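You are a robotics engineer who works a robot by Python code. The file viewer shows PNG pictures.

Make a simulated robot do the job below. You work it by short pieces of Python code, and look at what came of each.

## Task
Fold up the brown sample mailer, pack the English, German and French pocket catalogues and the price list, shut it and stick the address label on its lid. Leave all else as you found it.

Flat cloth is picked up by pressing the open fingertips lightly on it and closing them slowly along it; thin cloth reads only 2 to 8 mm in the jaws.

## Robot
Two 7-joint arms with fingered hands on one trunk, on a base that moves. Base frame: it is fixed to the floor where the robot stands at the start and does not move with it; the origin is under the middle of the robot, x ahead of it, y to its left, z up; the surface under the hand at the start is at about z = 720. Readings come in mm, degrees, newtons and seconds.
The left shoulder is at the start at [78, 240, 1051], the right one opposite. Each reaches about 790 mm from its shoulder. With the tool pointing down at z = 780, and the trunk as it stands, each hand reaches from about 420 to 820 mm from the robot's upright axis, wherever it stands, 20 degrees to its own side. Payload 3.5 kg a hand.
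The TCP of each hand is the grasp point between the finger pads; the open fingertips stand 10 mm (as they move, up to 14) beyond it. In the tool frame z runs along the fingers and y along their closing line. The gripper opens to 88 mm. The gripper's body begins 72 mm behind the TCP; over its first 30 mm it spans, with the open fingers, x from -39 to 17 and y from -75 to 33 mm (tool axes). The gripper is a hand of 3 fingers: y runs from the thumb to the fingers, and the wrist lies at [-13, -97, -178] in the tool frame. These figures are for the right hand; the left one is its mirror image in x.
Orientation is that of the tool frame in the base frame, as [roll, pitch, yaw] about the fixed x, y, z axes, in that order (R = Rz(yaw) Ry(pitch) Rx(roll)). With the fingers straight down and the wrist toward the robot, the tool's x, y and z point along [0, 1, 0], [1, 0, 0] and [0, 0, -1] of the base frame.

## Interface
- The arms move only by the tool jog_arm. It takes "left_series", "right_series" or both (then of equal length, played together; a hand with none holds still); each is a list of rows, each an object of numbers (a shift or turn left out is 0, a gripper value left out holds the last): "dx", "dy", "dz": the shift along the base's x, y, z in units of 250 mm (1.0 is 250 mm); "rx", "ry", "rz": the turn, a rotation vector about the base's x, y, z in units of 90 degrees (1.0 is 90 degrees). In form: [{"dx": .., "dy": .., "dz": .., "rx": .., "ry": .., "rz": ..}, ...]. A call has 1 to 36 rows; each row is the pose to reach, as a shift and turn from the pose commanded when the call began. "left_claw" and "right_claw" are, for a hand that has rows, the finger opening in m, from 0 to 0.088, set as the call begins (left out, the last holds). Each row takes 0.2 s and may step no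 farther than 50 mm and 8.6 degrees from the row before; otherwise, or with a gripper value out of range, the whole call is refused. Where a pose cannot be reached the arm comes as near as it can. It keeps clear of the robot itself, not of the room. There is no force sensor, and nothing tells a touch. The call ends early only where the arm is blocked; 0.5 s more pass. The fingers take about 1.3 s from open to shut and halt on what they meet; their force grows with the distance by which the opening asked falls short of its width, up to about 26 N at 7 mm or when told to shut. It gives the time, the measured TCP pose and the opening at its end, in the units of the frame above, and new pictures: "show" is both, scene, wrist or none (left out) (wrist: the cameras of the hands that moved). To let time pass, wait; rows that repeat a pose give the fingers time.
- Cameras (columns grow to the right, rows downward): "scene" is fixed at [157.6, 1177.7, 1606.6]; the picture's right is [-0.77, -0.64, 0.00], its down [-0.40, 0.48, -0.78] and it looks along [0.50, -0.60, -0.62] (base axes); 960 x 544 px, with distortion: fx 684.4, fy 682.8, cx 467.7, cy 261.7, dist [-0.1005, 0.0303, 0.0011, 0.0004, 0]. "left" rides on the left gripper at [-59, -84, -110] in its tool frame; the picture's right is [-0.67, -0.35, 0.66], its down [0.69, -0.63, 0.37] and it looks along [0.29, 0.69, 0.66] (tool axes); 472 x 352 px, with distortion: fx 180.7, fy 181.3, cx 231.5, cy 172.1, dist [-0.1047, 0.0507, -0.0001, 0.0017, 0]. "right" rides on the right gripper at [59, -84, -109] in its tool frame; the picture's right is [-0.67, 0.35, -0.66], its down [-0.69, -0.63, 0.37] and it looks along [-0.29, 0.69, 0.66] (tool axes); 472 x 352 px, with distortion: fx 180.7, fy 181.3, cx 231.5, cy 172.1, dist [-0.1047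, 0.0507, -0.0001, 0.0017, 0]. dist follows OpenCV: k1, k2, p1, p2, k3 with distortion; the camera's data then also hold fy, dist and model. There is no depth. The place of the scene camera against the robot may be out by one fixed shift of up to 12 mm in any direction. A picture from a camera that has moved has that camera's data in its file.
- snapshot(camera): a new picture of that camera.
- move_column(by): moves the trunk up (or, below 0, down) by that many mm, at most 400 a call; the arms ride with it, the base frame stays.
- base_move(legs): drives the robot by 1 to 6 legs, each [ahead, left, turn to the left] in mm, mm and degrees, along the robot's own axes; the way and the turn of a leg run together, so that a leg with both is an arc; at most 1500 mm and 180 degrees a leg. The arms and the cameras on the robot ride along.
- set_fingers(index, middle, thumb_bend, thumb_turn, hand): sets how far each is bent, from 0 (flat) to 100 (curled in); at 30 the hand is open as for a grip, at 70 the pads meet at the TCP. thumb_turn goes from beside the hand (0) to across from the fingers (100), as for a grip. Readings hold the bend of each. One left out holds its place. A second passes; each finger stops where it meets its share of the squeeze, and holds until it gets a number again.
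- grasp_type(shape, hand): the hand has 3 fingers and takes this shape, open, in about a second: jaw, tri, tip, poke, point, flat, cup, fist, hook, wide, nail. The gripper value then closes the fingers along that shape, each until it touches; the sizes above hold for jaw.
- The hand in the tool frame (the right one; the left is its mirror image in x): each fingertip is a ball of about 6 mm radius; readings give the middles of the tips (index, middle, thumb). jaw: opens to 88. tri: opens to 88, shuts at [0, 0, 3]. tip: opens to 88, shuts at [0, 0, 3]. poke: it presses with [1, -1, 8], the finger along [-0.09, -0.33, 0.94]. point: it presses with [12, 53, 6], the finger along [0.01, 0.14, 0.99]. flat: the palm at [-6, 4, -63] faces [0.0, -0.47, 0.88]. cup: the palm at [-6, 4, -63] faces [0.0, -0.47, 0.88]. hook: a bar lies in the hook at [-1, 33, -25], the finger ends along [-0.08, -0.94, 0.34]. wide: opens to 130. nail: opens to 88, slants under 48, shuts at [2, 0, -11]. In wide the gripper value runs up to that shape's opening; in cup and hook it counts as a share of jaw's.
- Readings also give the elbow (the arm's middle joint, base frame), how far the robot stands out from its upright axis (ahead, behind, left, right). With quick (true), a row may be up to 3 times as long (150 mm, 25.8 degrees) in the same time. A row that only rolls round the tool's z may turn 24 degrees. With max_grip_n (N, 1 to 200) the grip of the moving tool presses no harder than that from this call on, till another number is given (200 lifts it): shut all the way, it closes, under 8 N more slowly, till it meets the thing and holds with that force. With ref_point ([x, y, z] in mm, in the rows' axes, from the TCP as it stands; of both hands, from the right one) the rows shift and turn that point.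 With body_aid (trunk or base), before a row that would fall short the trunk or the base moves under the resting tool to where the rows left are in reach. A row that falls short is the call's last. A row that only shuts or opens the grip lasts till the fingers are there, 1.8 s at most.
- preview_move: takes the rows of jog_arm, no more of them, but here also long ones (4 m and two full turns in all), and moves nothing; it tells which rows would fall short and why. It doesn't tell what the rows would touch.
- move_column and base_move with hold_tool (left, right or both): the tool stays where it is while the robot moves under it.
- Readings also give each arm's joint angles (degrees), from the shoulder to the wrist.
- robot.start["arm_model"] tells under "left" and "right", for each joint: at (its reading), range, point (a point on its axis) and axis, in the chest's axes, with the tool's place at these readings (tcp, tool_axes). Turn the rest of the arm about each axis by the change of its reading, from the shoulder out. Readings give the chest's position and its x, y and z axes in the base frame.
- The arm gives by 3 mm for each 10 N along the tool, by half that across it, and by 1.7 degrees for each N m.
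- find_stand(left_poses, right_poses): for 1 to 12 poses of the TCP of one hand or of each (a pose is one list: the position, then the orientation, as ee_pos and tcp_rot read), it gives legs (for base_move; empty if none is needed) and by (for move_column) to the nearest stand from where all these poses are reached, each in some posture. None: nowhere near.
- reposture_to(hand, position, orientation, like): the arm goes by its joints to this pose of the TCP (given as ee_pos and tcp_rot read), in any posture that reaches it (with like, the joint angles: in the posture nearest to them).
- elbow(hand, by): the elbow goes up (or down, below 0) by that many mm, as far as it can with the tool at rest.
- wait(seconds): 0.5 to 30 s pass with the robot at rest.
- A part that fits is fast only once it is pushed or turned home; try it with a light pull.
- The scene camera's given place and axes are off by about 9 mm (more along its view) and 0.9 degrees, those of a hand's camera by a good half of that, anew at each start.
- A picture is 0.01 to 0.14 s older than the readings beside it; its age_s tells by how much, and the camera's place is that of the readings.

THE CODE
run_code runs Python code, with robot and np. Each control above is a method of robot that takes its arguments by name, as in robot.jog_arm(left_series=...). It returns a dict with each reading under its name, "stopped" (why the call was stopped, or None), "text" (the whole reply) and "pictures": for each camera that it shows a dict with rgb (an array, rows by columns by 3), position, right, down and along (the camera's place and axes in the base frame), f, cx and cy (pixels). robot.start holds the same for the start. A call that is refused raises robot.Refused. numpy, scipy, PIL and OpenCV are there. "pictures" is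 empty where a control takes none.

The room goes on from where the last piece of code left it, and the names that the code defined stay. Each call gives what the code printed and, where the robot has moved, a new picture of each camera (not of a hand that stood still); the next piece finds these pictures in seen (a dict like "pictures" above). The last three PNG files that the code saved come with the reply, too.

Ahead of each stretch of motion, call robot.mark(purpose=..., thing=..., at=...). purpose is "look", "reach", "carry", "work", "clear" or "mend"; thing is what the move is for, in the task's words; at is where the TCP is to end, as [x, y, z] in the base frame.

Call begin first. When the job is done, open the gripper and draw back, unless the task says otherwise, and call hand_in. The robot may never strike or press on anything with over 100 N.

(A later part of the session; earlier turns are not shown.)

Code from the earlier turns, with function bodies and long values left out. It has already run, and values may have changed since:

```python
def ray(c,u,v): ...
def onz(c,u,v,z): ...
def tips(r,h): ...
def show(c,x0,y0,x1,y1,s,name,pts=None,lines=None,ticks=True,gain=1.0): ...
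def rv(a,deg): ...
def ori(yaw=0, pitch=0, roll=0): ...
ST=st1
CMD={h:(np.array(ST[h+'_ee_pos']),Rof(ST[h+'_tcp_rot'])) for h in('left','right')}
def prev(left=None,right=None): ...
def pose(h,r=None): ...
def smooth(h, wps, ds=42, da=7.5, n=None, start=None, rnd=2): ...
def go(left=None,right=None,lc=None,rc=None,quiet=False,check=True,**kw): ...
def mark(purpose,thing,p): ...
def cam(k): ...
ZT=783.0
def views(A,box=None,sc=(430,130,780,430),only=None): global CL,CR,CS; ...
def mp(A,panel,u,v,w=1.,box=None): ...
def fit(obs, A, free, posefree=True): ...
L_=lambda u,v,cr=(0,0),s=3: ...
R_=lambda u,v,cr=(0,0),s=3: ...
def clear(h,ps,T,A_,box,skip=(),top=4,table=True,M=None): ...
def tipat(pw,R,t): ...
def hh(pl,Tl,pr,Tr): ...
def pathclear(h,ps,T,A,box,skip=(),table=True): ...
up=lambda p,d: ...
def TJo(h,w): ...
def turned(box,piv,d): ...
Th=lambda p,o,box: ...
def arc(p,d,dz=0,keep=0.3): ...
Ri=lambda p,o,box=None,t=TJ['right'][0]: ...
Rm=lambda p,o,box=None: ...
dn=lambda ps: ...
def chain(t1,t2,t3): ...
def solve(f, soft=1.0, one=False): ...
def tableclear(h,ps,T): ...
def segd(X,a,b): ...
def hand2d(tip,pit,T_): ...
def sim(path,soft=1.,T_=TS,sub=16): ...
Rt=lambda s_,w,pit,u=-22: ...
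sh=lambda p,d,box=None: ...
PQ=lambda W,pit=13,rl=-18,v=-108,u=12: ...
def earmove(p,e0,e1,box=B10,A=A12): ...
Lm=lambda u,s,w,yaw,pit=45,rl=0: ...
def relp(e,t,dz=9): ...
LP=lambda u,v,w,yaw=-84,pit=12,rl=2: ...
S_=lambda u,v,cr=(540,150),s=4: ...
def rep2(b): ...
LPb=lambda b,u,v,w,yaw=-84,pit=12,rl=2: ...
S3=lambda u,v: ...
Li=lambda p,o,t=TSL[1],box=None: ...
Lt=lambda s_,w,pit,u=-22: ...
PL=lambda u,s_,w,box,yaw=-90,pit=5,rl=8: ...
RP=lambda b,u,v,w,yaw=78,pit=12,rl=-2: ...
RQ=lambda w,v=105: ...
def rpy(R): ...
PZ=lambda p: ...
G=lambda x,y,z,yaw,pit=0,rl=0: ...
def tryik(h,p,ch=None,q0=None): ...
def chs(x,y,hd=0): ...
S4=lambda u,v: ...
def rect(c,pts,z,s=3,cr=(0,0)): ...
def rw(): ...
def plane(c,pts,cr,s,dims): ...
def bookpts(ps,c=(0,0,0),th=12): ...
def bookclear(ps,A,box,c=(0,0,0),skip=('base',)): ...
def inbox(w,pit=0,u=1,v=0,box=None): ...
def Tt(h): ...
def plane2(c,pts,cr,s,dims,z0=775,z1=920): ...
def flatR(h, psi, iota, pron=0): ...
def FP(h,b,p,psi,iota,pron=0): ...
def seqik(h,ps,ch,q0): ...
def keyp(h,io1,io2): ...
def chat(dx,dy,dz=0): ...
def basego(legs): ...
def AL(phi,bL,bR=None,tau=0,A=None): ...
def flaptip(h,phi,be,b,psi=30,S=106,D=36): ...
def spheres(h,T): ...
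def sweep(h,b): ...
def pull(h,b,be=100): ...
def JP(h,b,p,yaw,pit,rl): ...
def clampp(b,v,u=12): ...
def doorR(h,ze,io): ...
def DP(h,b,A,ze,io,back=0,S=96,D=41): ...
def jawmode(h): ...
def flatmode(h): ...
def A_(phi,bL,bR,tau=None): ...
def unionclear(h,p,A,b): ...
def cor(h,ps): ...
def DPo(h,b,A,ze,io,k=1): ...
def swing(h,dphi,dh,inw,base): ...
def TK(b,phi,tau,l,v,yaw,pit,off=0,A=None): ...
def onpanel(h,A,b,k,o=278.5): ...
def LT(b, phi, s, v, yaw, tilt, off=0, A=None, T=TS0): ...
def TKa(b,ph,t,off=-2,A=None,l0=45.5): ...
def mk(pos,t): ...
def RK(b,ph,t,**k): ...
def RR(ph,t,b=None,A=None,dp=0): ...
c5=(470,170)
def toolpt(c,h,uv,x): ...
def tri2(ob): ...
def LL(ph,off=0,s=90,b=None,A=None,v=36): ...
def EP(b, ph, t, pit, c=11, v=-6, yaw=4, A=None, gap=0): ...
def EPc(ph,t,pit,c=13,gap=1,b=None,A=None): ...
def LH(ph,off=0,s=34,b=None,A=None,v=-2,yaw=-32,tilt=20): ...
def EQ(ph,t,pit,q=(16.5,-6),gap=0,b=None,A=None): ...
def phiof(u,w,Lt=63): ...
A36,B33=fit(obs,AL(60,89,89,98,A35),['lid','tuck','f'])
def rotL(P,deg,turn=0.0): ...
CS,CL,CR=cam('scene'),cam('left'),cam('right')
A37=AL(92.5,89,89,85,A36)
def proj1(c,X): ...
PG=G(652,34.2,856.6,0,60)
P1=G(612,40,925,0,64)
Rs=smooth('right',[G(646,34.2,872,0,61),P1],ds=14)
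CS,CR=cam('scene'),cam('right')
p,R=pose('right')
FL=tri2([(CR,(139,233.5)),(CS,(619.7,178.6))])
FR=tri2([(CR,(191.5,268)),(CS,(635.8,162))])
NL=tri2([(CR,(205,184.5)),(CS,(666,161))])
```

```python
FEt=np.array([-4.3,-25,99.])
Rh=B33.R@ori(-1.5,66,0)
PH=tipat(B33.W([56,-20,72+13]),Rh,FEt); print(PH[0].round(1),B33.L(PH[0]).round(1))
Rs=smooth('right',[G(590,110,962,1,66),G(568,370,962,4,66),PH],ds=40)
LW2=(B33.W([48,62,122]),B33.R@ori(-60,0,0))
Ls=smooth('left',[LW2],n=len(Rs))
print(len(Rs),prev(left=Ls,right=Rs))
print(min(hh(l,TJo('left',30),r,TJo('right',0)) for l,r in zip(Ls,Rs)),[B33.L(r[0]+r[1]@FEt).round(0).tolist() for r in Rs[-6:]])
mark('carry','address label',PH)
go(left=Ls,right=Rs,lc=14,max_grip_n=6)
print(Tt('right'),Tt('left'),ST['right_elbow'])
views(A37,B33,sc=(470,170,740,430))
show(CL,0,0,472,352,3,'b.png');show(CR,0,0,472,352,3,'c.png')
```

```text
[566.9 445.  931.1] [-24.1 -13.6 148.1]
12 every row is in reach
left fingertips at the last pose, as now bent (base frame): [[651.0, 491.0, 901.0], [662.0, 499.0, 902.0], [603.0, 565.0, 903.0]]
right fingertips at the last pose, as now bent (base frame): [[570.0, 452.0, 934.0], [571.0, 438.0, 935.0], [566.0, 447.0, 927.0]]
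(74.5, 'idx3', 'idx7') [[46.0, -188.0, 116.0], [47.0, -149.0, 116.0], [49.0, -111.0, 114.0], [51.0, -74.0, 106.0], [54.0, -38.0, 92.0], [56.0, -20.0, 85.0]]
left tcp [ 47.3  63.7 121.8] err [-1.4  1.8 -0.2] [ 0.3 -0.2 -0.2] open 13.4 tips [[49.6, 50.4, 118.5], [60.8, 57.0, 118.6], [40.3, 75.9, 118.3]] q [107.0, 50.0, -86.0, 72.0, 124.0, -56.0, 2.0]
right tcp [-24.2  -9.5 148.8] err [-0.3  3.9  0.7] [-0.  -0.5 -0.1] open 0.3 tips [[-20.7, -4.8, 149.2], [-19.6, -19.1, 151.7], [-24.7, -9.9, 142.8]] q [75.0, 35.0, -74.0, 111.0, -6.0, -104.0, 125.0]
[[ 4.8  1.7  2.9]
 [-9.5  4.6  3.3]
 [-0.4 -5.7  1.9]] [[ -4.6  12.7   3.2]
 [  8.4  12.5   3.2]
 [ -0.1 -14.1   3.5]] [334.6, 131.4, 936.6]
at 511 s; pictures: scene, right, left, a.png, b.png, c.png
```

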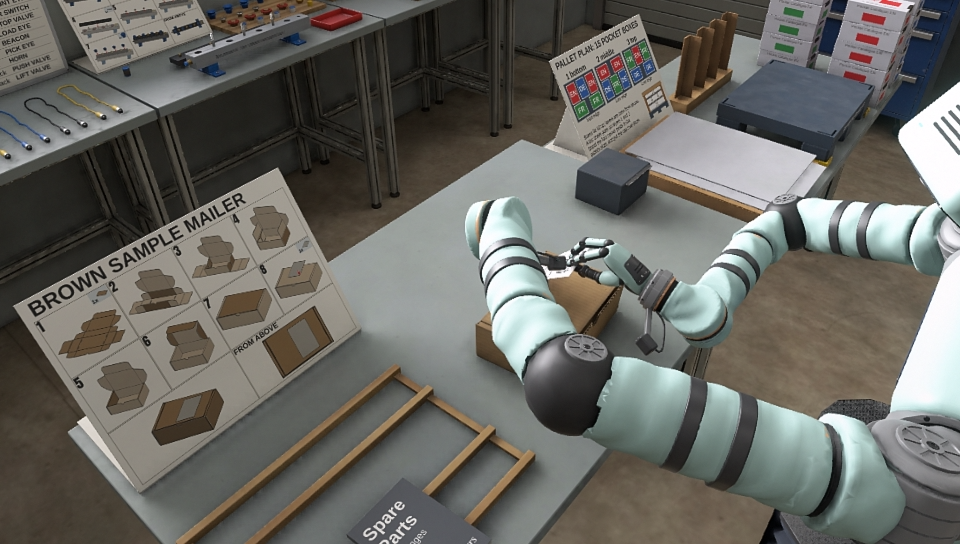

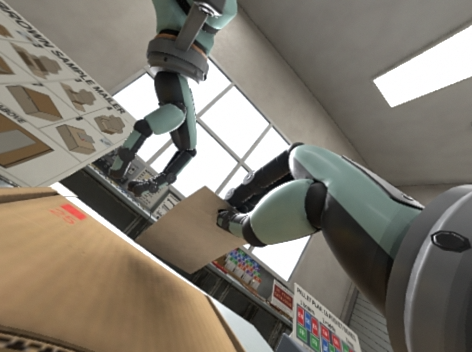

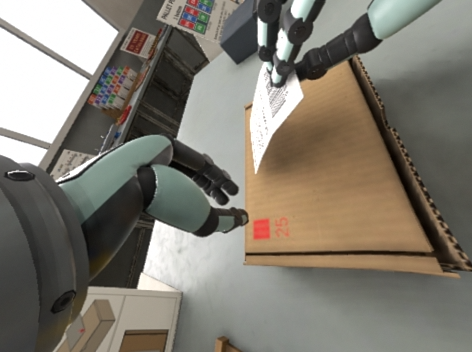

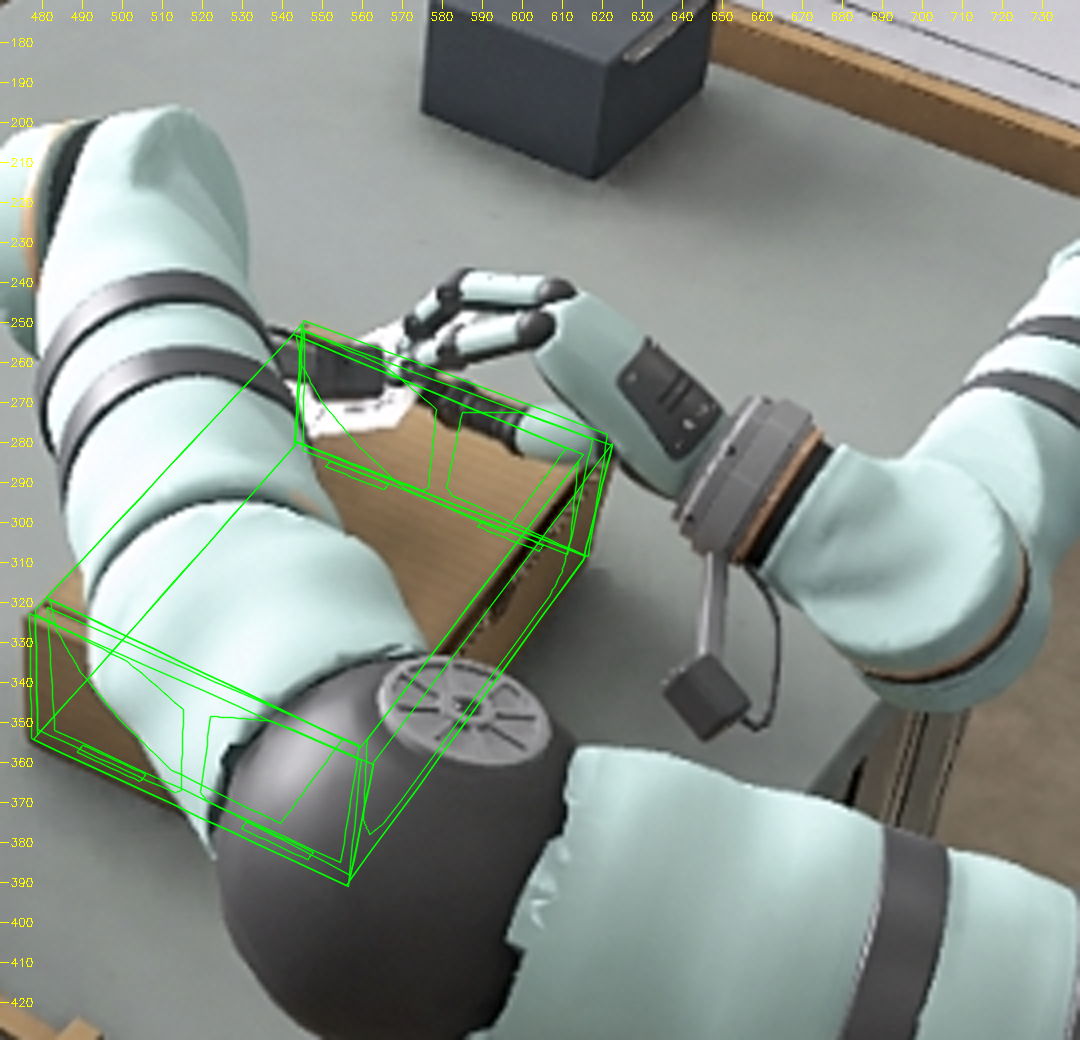

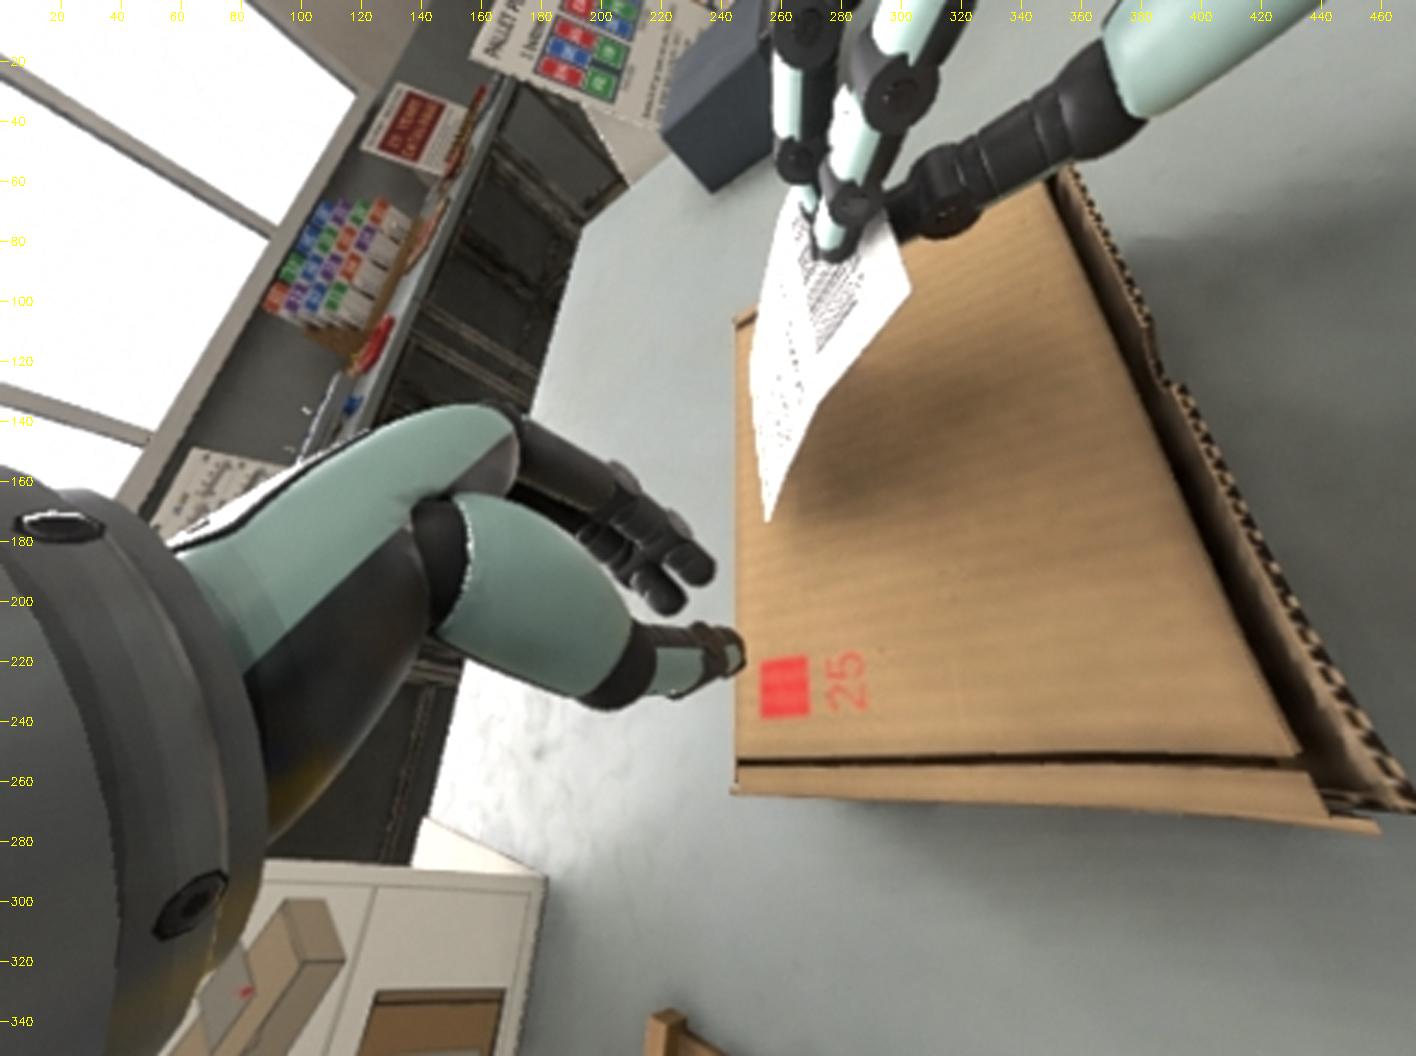

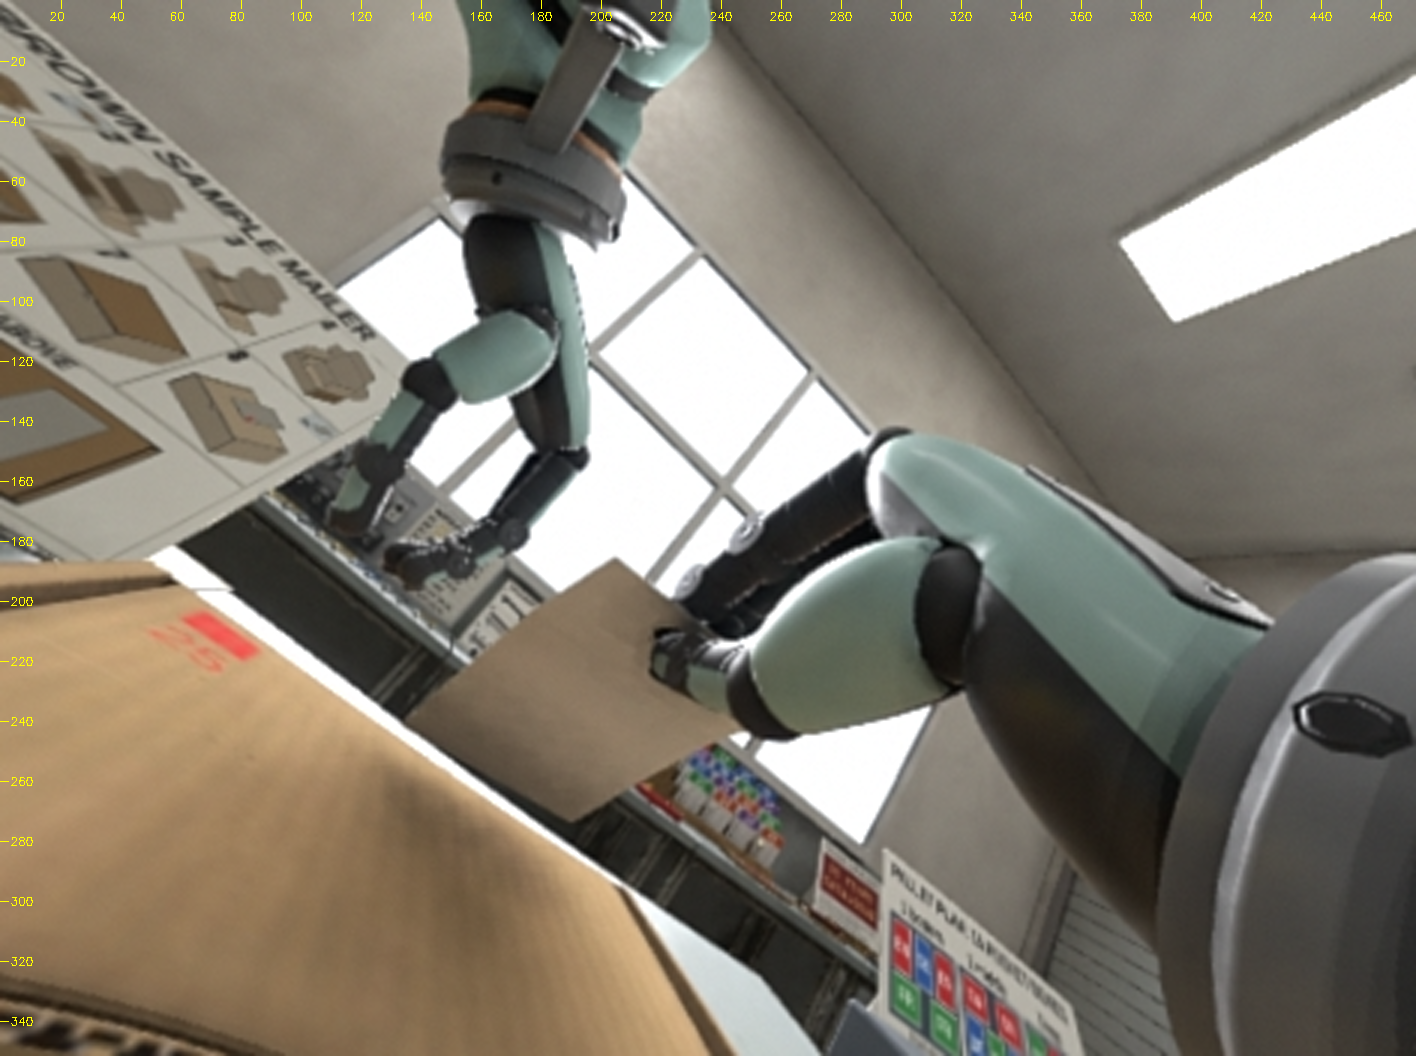

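```python
B=B33
obs=[(*L_(737,760),'lid',(140.5,100)),(*L_(737,328),'lid',(140.5,-100)),(*L_(1300,752),'lid',(278.5,100)),(*L_(1047,182),'lid',(278.5,-100)),
     (*R_(178,586),'lid',(140.5,100)),(*R_(613,888),'lid',(140.5,-100)),(*S_(28,742,c5,4),'base',(71,111))]
A38,B34=fit(obs,A37,['lid'])
print('phi',A38['lid']+A38['b']-90)
FL=tri2([(CL,(767/3,521/3)),(CR,(406/3,719/3))]); NL=tri2([(CL,(911/3,290/3)),(CR,(615/3,558/3))]); FR=tri2([(CL,(750/3,365/3)),(CR,(573/3,823/3))])
d=ray(CR,573/3,823/3);d/=np.linalg.norm(d);o=CR['position'];b_=d@(o-FL);t=-b_+np.sqrt(b_*b_-((o-FL)@(o-FL)-75**2));FR2=o+t*d
for n,X in(('FL',FL),('FR',FR),('FR2',FR2),('NL',NL)): print(n,B34.L(X).round(1))
print(np.linalg.norm(FL-FR),np.linalg.norm(FL-NL)); print(rep2(B34))
for k,u in(('back',140.5),('mid',209.5),('front',278.5)): print(k,B34.L(mp(A38,'lid',u,0,0,B34)).round(1))
```

```text
shift [-2.   0.4 -0.7] pose [587.3 461.5 783. ] 5.6 {'lid': np.float64(95.4)} res [0.1 0.3 2.8 1.2 1.  0.5 2.3]
phi 95.09975039663016
FL [48.8 19.  82. ]
FR [ 53.3 -55.7  84.8]
FR2 [ 51.7 -55.8  85.7]
NL [-32.5  20.2 151.8]
74.9417640179183 107.16539715829569
left err [-1.4  1.8 -0.2] 13.4 [63.0, 63.0, 64.0, 100.0] [[50.3, 50.6, 118.5], [61.4, 57.3, 118.6], [40.5, 75.9, 118.3]]
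right err [-0.4  3.9  0.7] 0.3 [71.0, 71.0, 68.0, 100.0] [[-19.0, -5.9, 149.2], [-17.7, -20.2, 151.7], [-22.9, -11.0, 142.8]]
None
back [71.3  0.  71.5]
mid [ 2.5  0.  65.4]
front [-66.2   0.   59.2]
at 511 s; pictures: none, as the robot has not moved
```

```python
P0=CMD['right']; Fnow=np.array([50.5,-18.4,83.5]); Ft=np.array([56.5,-20,71.0])
pin=B34.L(tips(ST,'right')[:2].mean(0)*0.5+tips(ST,'right')[2]*0.5); print(pin.round(1))
Q=B34.R@rv([0,0,1],-1)@rv([1,0,0],1.5)@B34.R.T
d=pin-Fnow; c0=np.hypot(d[0],d[2]); a0=np.degrees(np.arctan2(d[2],-d[0])); print(c0,a0,d)
def PL(a,c,f=1.0,dz=0):
    tgt=Ft+np.array([-c*np.cos(np.radians(a)),d[1]+1.5,c*np.sin(np.radians(a))+dz])
    return (P0[0]+B34.R@(tgt-pin),(Q if f==1 else B34.R@rv([0,0,1],-f)@rv([1,0,0],1.5*f)@B34.R.T)@P0[1])
Rs=[PL(a0,c0,0.6,7),PL(a0,c0,1,0.5),PL(36,c0+0.8),PL(29,c0+1.6),PL(22,c0+2.2),PL(16,c0+2.4),PL(12,c0+2.2),PL(10.5,c0+2)]
print([B34.L(r[0]).round(1).tolist() for r in Rs]); print(clear('right',Rs[-1],Tt('right'),A37,B34))
mark('carry','address label',Rs[-1])
go(right=Rs)
print(rep2(B34),ST['right_elbow'])
CS,CL,CR=cam('scene'),cam('left'),cam('right')
show(CS,470,220,680,400,5,'a.png');show(CL,220,30,472,290,4,'b.png');show(CR,40,120,320,330,4,'c.png')
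```

```text
[-20.6 -12.  146.6]
95.08879236940768 41.60155832948498 [-71.10550027   6.37819064  63.13387573]
[[-16.0, -14.6, 142.6], [-16.0, -14.6, 136.1], [-22.4, -14.6, 128.8], [-29.4, -14.6, 119.3], [-35.1, -14.6, 108.9], [-38.6, -14.6, 99.3], [-40.0, -14.6, 92.7], [-40.3, -14.6, 90.2]]
[(7.0, 'f', 'th4'), (10.9, 'lid', 'th6'), (11.3, 'tuck', 'th5'), (28.7, 'table', 'wrist')]
right tcp [-42.2 -12.8  90.9] err [0.2 0.6 0.7] [ 0.3 -0.3 -0.1] open 0.0 tips [[-38.1, -8.4, 92.4], [-37.8, -22.6, 93.5], [-42.7, -13.1, 85.0]] q [68.0, 32.0, -77.0, 108.0, -13.0, -106.0, 131.0]
left err [-1.3  1.9 -0.2] 13.4 [63.0, 63.0, 64.0, 100.0] [[50.4, 50.7, 118.5], [61.5, 57.4, 118.6], [40.6, 76.0, 118.3]]
right err [0.2 0.7 0.7] 0.0 [70.0, 71.0, 71.0, 100.0] [[-36.0, -9.5, 92.4], [-35.5, -23.7, 93.5], [-40.5, -14.2, 85.0]]
None [319.4, 131.7, 898.6]
at 513 s; pictures: scene, right, a.png, b.png, c.png
```

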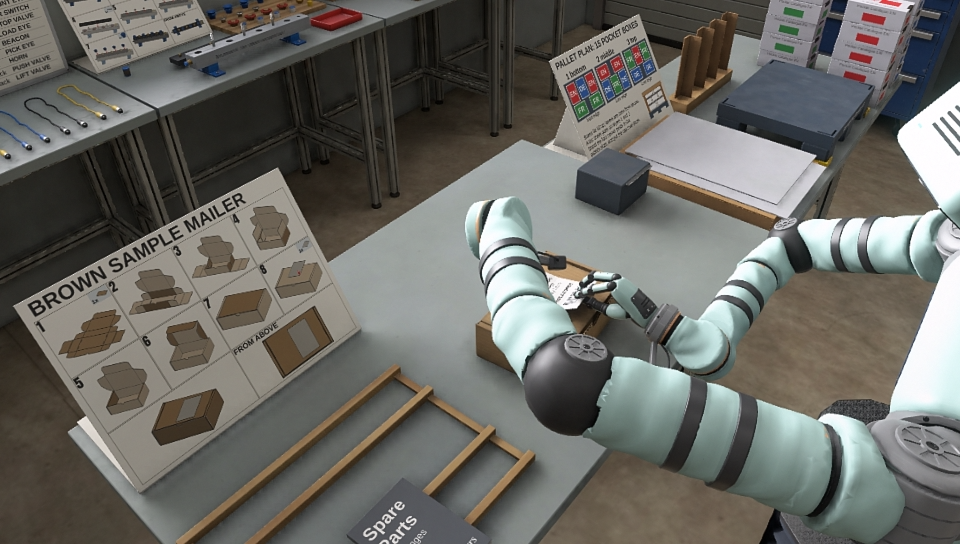

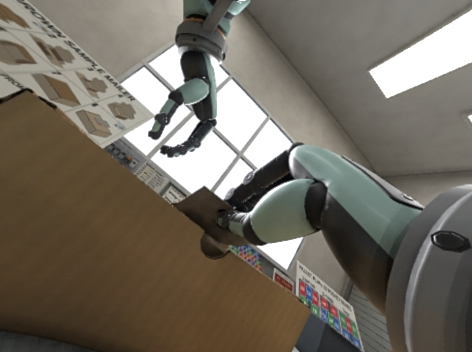

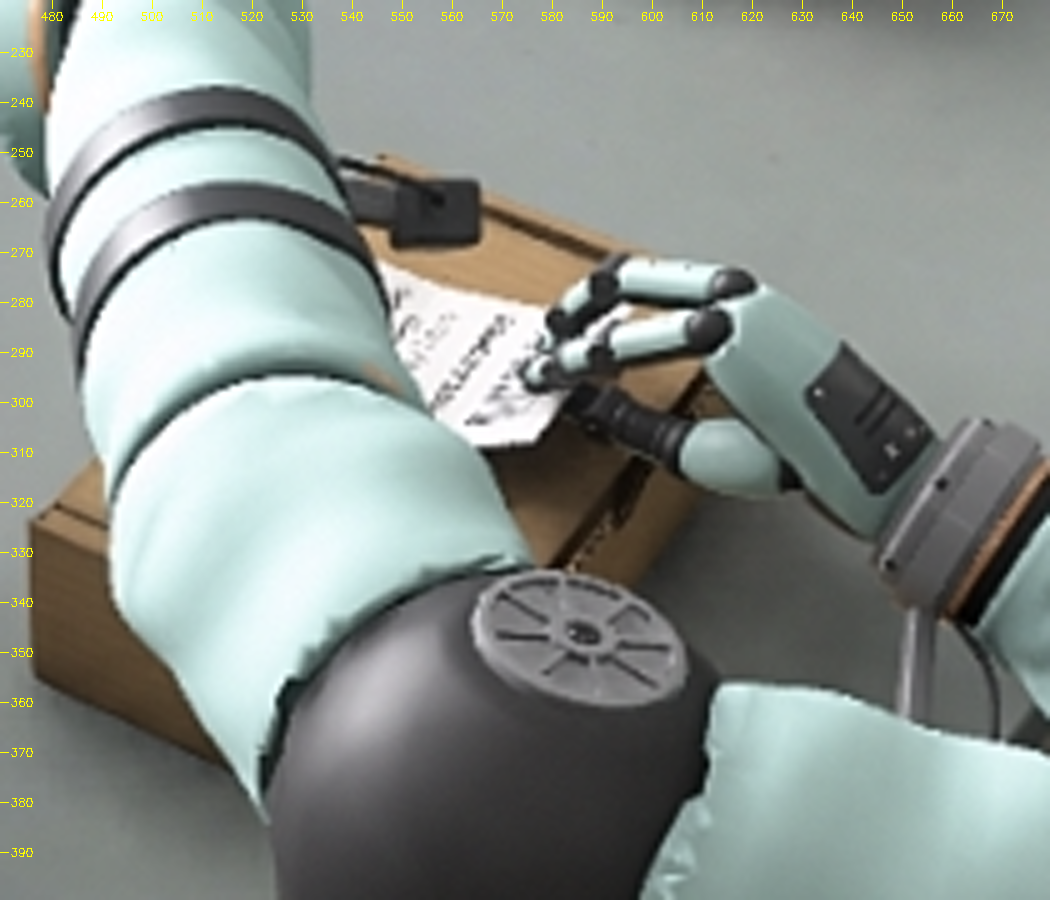

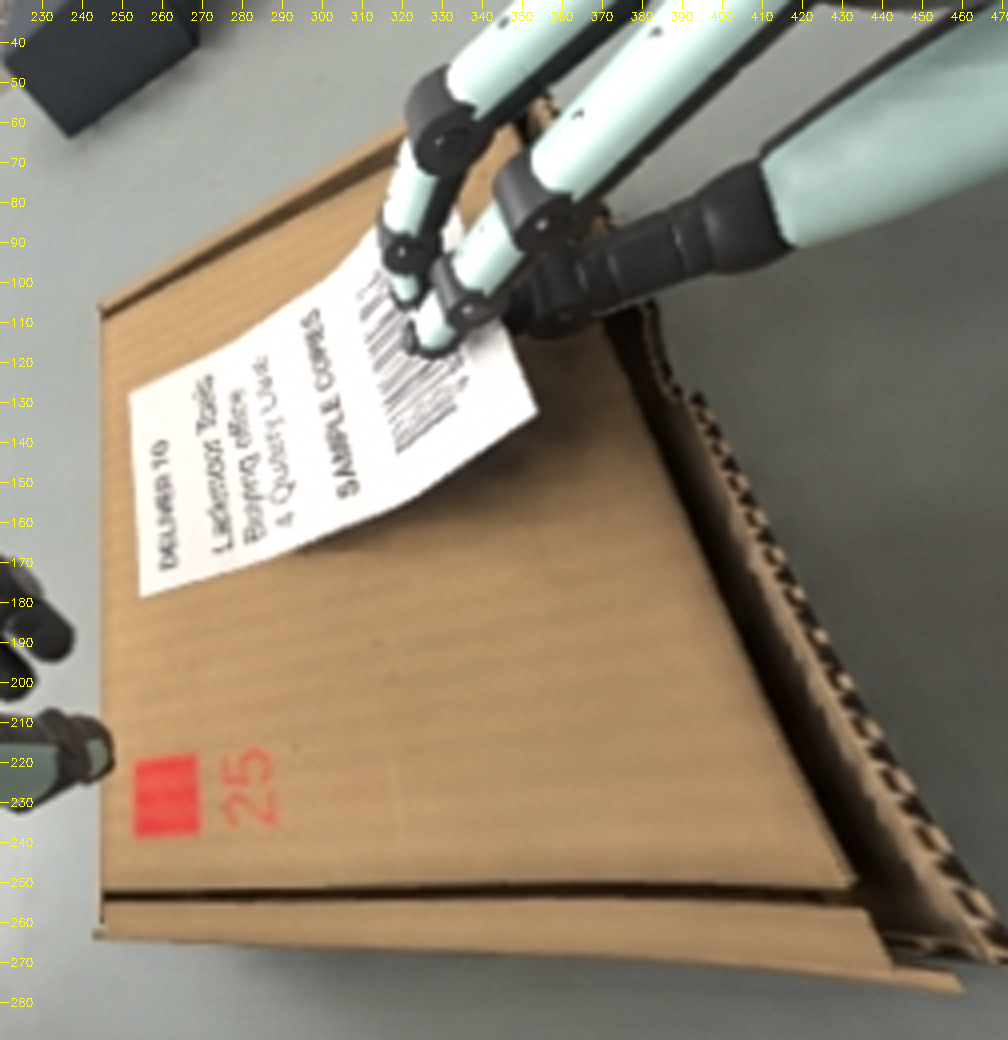

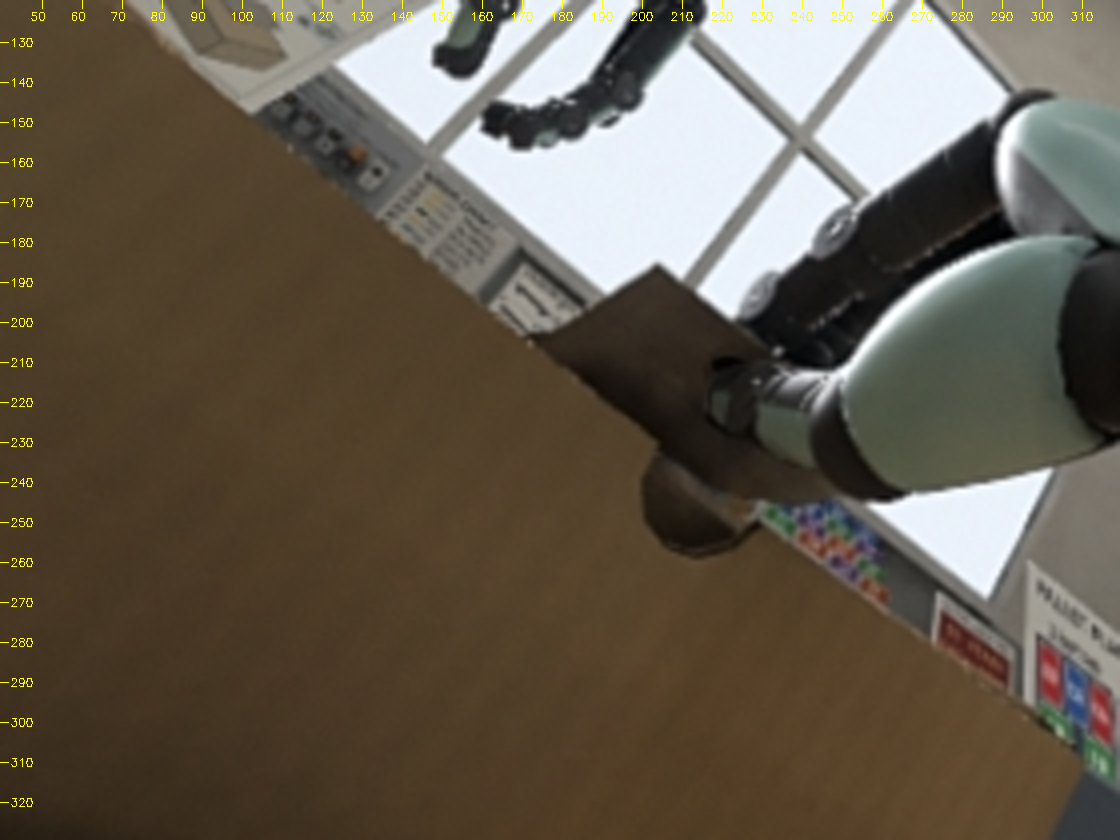

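```python
Q=rect(CL,[(104,890),(101,314),(141,598),(129,393)],ZT+71.5,4,(220,30)); Ql=B34.L(Q); print(Ql.round(1))
e=Ql[0]-Ql[1]; e/=np.linalg.norm(e); n=np.array([e[1],-e[0],0]); mid=(Ql[0]+Ql[1])/2
for X in Ql[2:]: print('from back edge',round(-(X-mid)@n,1),'v',round((X-mid)@e,1))
print(B34.L(rect(CL,[(300,548),(245,337)],ZT+70,4,(220,30))).round(1))
```

```text
[[  70.    99.2   71.5]
 [  71.6 -100.7   71.5]
 [  56.9   20.6   71.5]
 [  59.6  -56.1   71.5]]
from back edge 13.7 v 21.4
from back edge 11.6 v -55.3
[[  8.9  18.9  70. ]
 [ 16.7 -57.3  70. ]]
at 513 s; pictures: none, as the robot has not moved
```

```python
def lidw(u): return 72.3-(71-u)*np.tan(np.radians(2.7))
RLp=B34.R@rv([0,1,0],-2.7)@ori(-72,0,0)
def LP(u,depth,v=-18.5): return (B34.W([u,v,lidw(u)+0.4+6+3.8-depth]),RLp)
Ls=smooth('left',[(B34.W([37,-12,108]),RLp),LP(36,-3)],ds=26)+[LP(36,1),LP(36,3.5),LP(36,3.5)]
print(prev(left=Ls+[LP(u,2.5) for u in(10,-20,-45)]))
print(min(hh(l,TJo('left',28),CMD['right'],Tt('right')) for l in Ls))
mark('work','address label',Ls[-1])
go(left=Ls,lc=28)
print(rep2(B34),Tt('left'))
CS,CL,CR=cam('scene'),cam('left'),cam('right')
show(CS,470,220,680,400,5,'a.png');show(CL,150,30,472,330,4,'b.png')
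```

```text
every row is in reach
left fingertips at the last pose, as now bent (base frame): [[544.0, 426.0, 855.0], [557.0, 431.0, 855.0], [538.0, 453.0, 855.0]]
(50.7, 'th5', 'idx7')
left tcp [ 31.5 -18.2  78.6] err [-2.3  0.1  1.3] [ 0.3 -0.2  0.2] open 25.8 tips [[33.0, -39.4, 75.2], [46.5, -34.4, 76.0], [24.9, 1.1, 76.0]] q [103.0, 36.0, -83.0, 64.0, 123.0, -54.0, -10.0]
left err [-2.3  0.1  1.3] 25.8 [57.0, 57.0, 59.0, 100.0] [[35.5, -39.5, 75.2], [48.9, -34.4, 76.0], [26.9, 0.8, 76.0]]
right err [0.3 0.9 0.6] 0.0 [70.0, 71.0, 71.0, 100.0] [[-35.9, -9.3, 92.3], [-35.3, -22.6, 92.6], [-40.5, -14.0, 84.9]]
None [[ -5.1  20.6   3.4]
 [  9.3  19.9   3.3]
 [ -0.6 -20.4   2.4]]
at 515 s; pictures: scene, left, a.png, b.png
```

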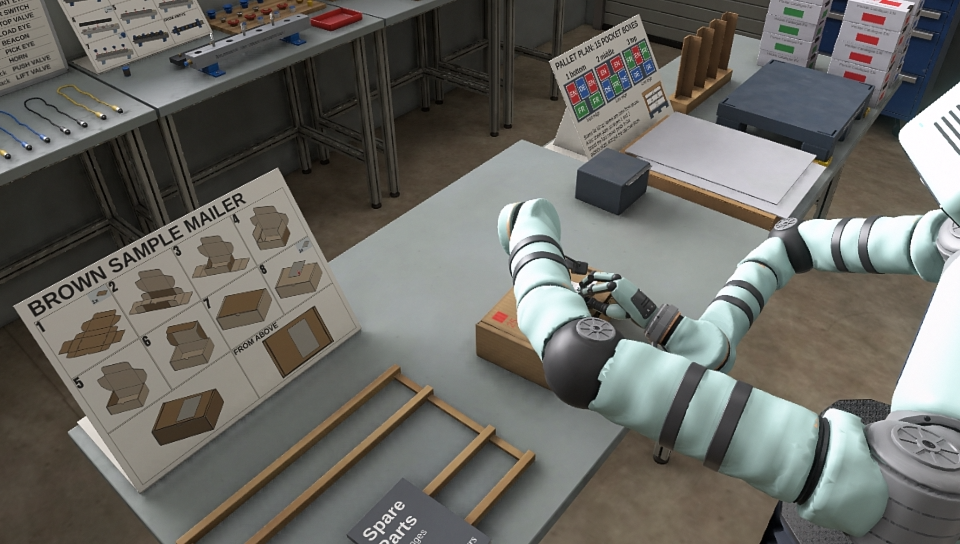

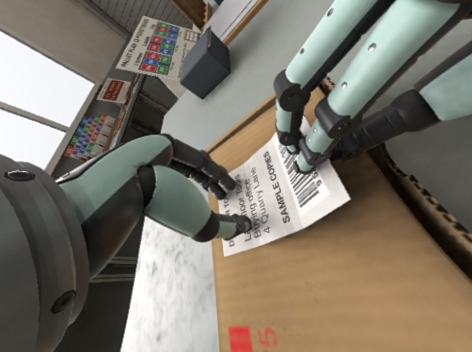

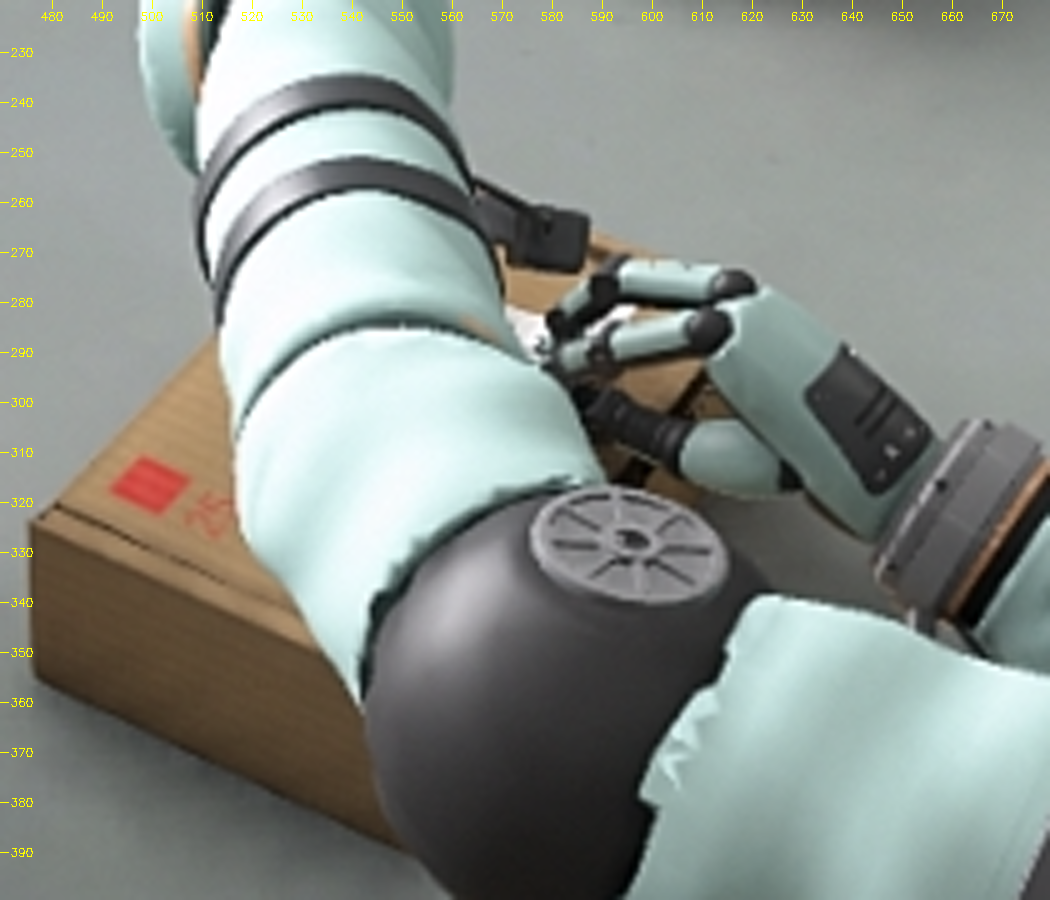

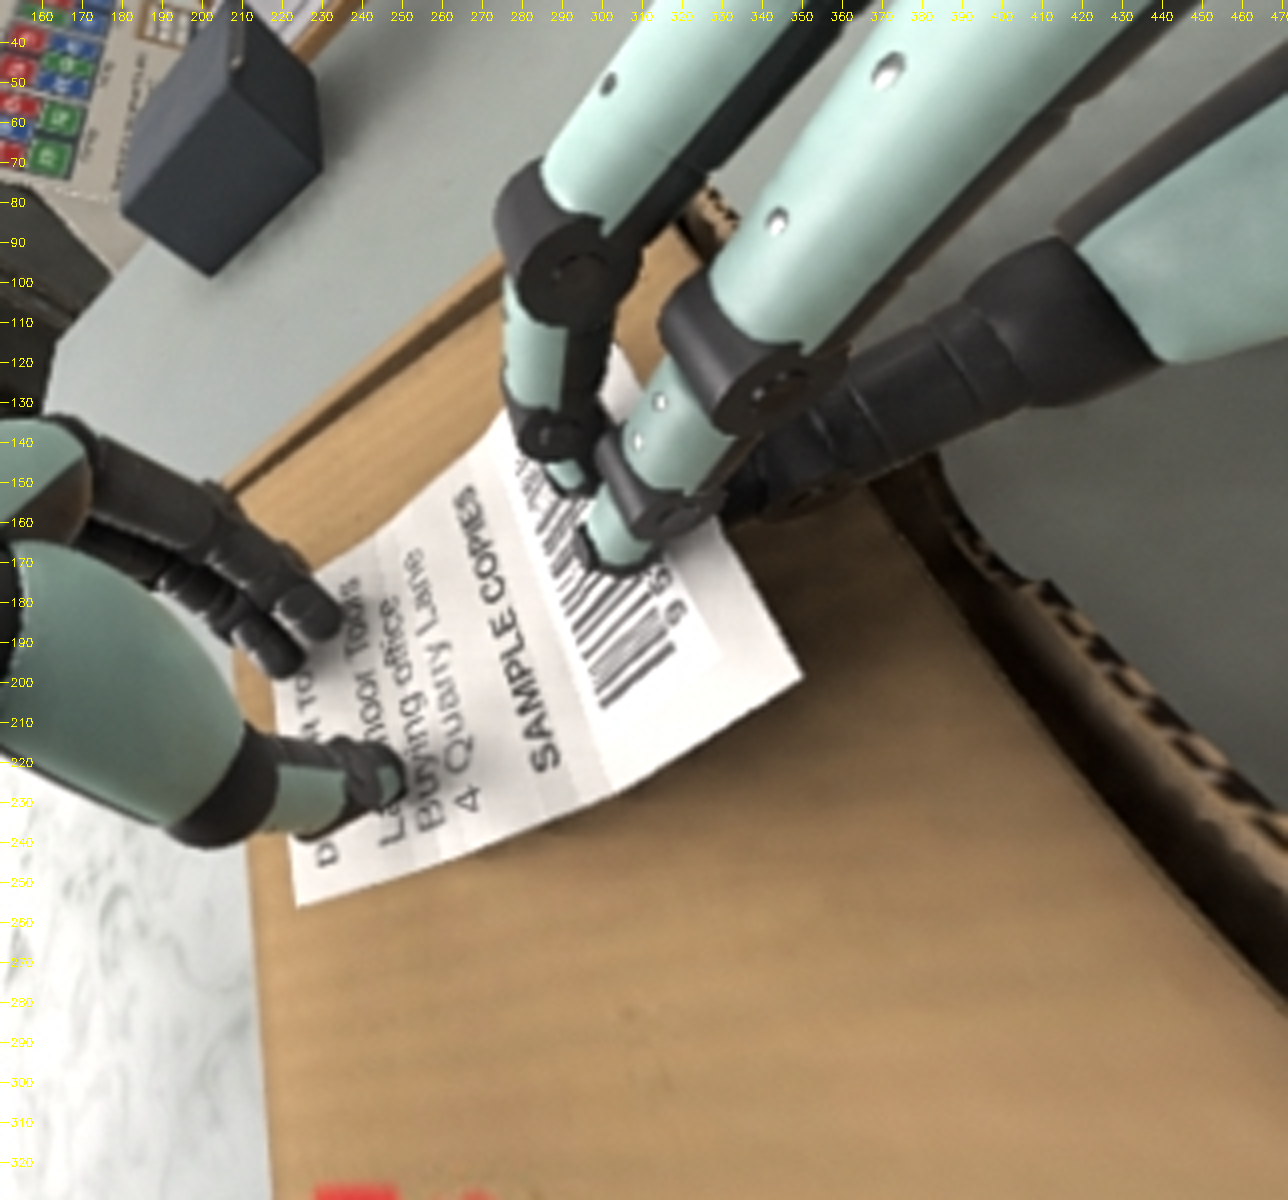

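```python
P0=CMD['right']
PE=(B34.W([-135,-60,125]),B34.R@ori(4,52,0))
mark('clear','address label',PE)
go(right=[up(P0,2)],rc=17,quiet=True); print(Tt('right'),B34.L(tips(ST,'right')).round(1))
if ST['right_gripper_width']>10:
    W=(P0[0]+B34.R@np.array([-48,0,6]),P0[1])
    Rs=smooth('right',[W,PE],ds=22)
    print(pathclear('right',Rs,TJo('right',17),A37,B34))
    go(right=Rs)
CS,CL,CR=cam('scene'),cam('left'),cam('right')
show(CS,470,220,680,400,5,'a.png');show(CL,150,30,472,330,4,'b.png')
```

```text
[[ 4.7  2.4  3.4]
 [-9.1  7.   2.7]
 [-1.3 -8.5  2. ]] [[-35.7  -8.2  92.5]
 [-35.  -22.2  96.5]
 [-41.6 -13.7  82.9]]
at 516 s; pictures: scene, right, a.png, b.png
```

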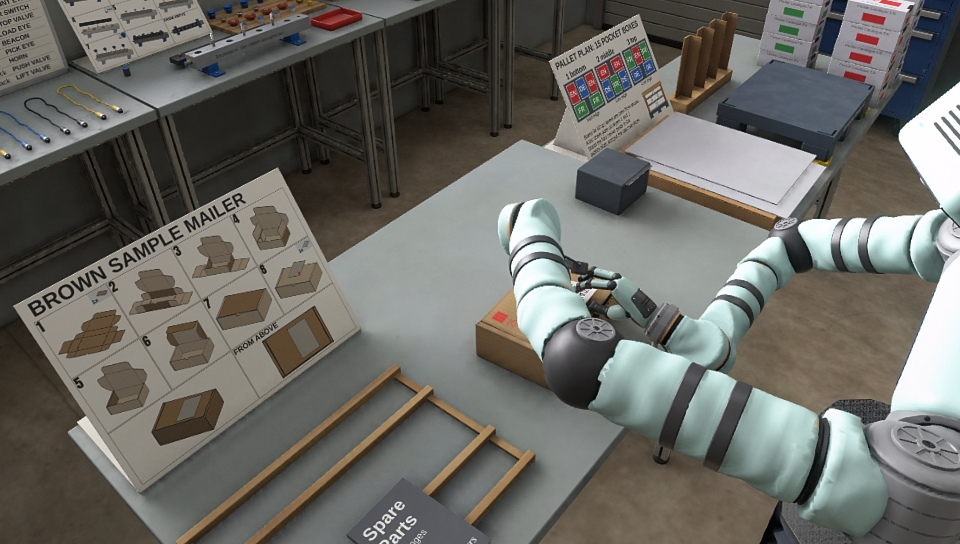

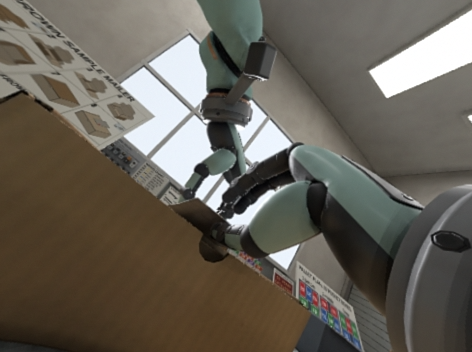

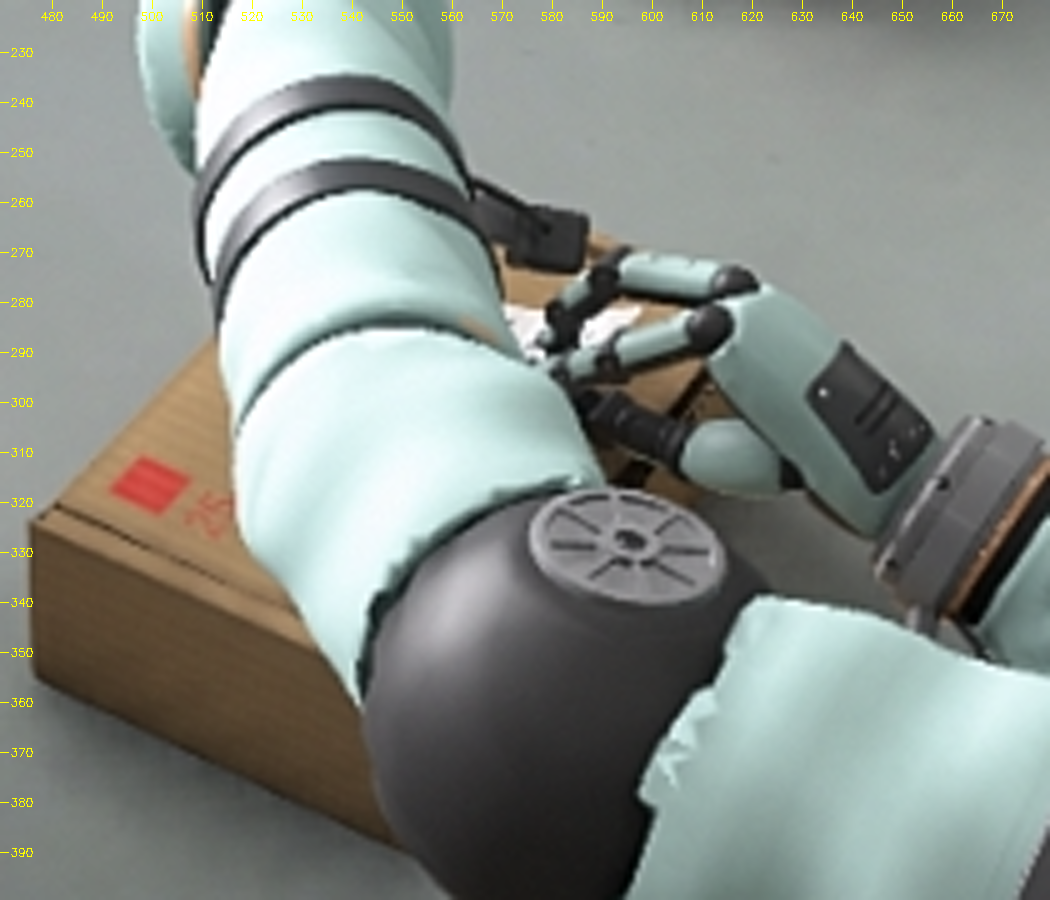

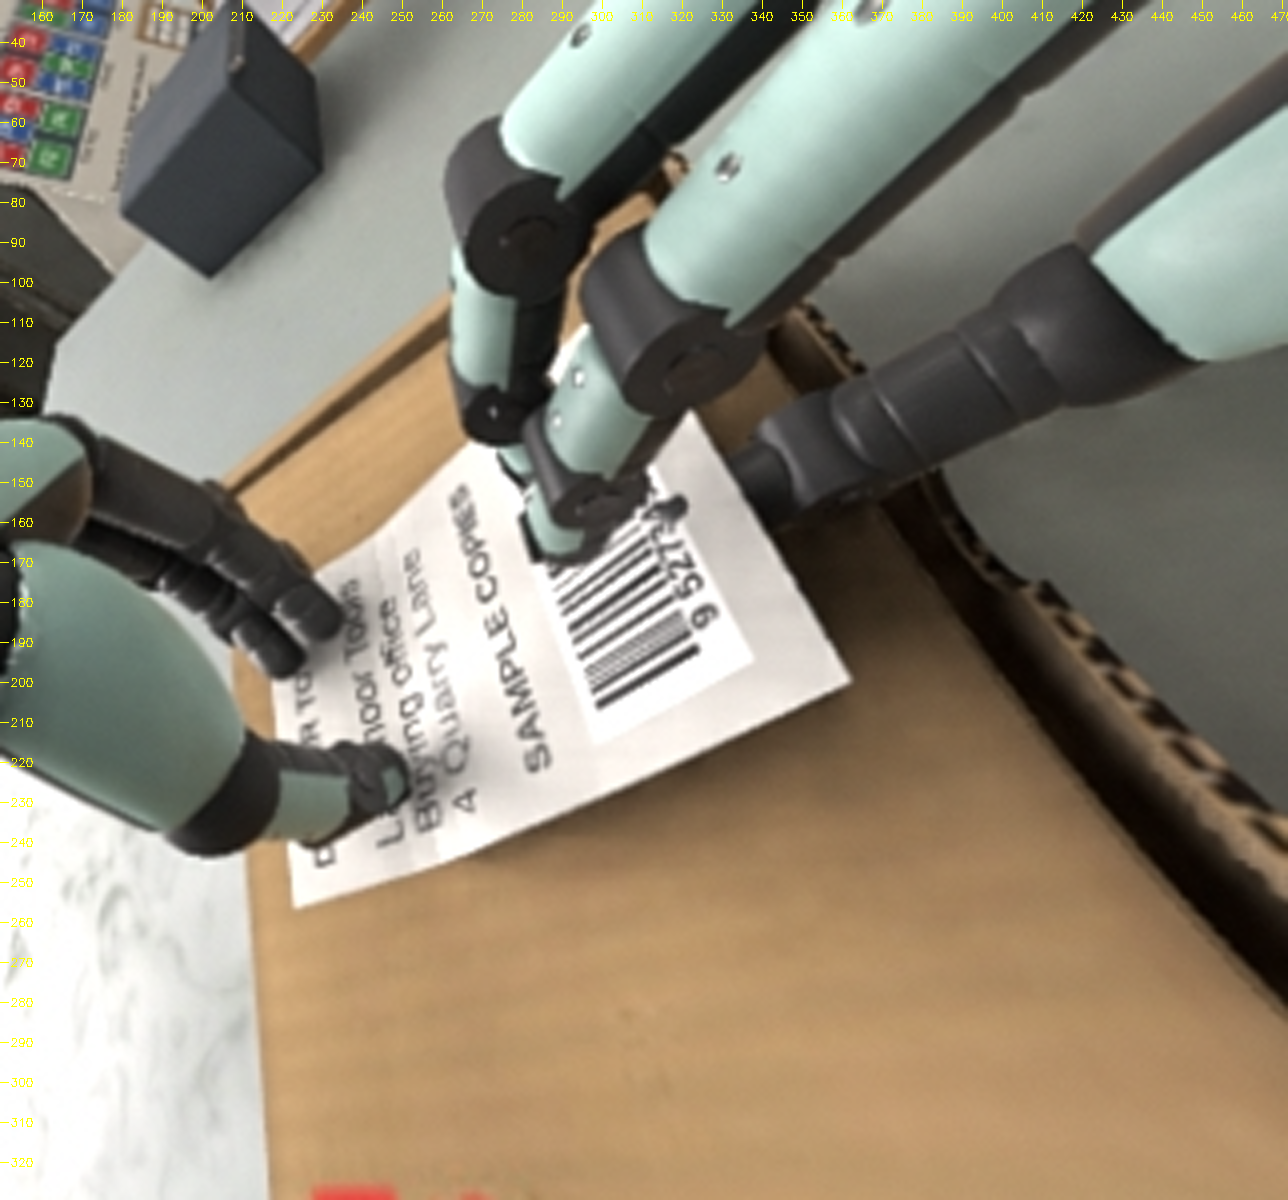

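```python
P0=CMD['right']
W=(P0[0]+B34.R@np.array([-48,0,3]),P0[1])
Rs=smooth('right',[W,PE],ds=20)
print(pathclear('right',Rs,TJo('right',17),A37,B34))
go(right=Rs)
print(Tt('right'))
CS,CL,CR=cam('scene'),cam('left'),cam('right')
show(CS,470,220,680,400,5,'a.png');show(CL,150,30,472,330,4,'b.png');show(CR,40,120,320,330,4,'c.png')
```

```text
((2.6, 'f', 'th5'), 0)
right tcp [-139.   -57.2  127.2] err [-1.2  0.5  2.2] [ 0.2 -0.6 -0.4] open 17.0 tips [[-128.4, -51.8, 137.2], [-127.1, -65.2, 135.8], [-146.2, -57.8, 113.7]] q [64.0, 46.0, -70.0, 140.0, 8.0, -113.0, 119.0]
[[  4.9  14.5   2.5]
 [ -8.6  13.8   3.9]
 [ -0.3 -15.1   2.4]]
at 518 s; pictures: scene, right, a.png, b.png, c.png
```

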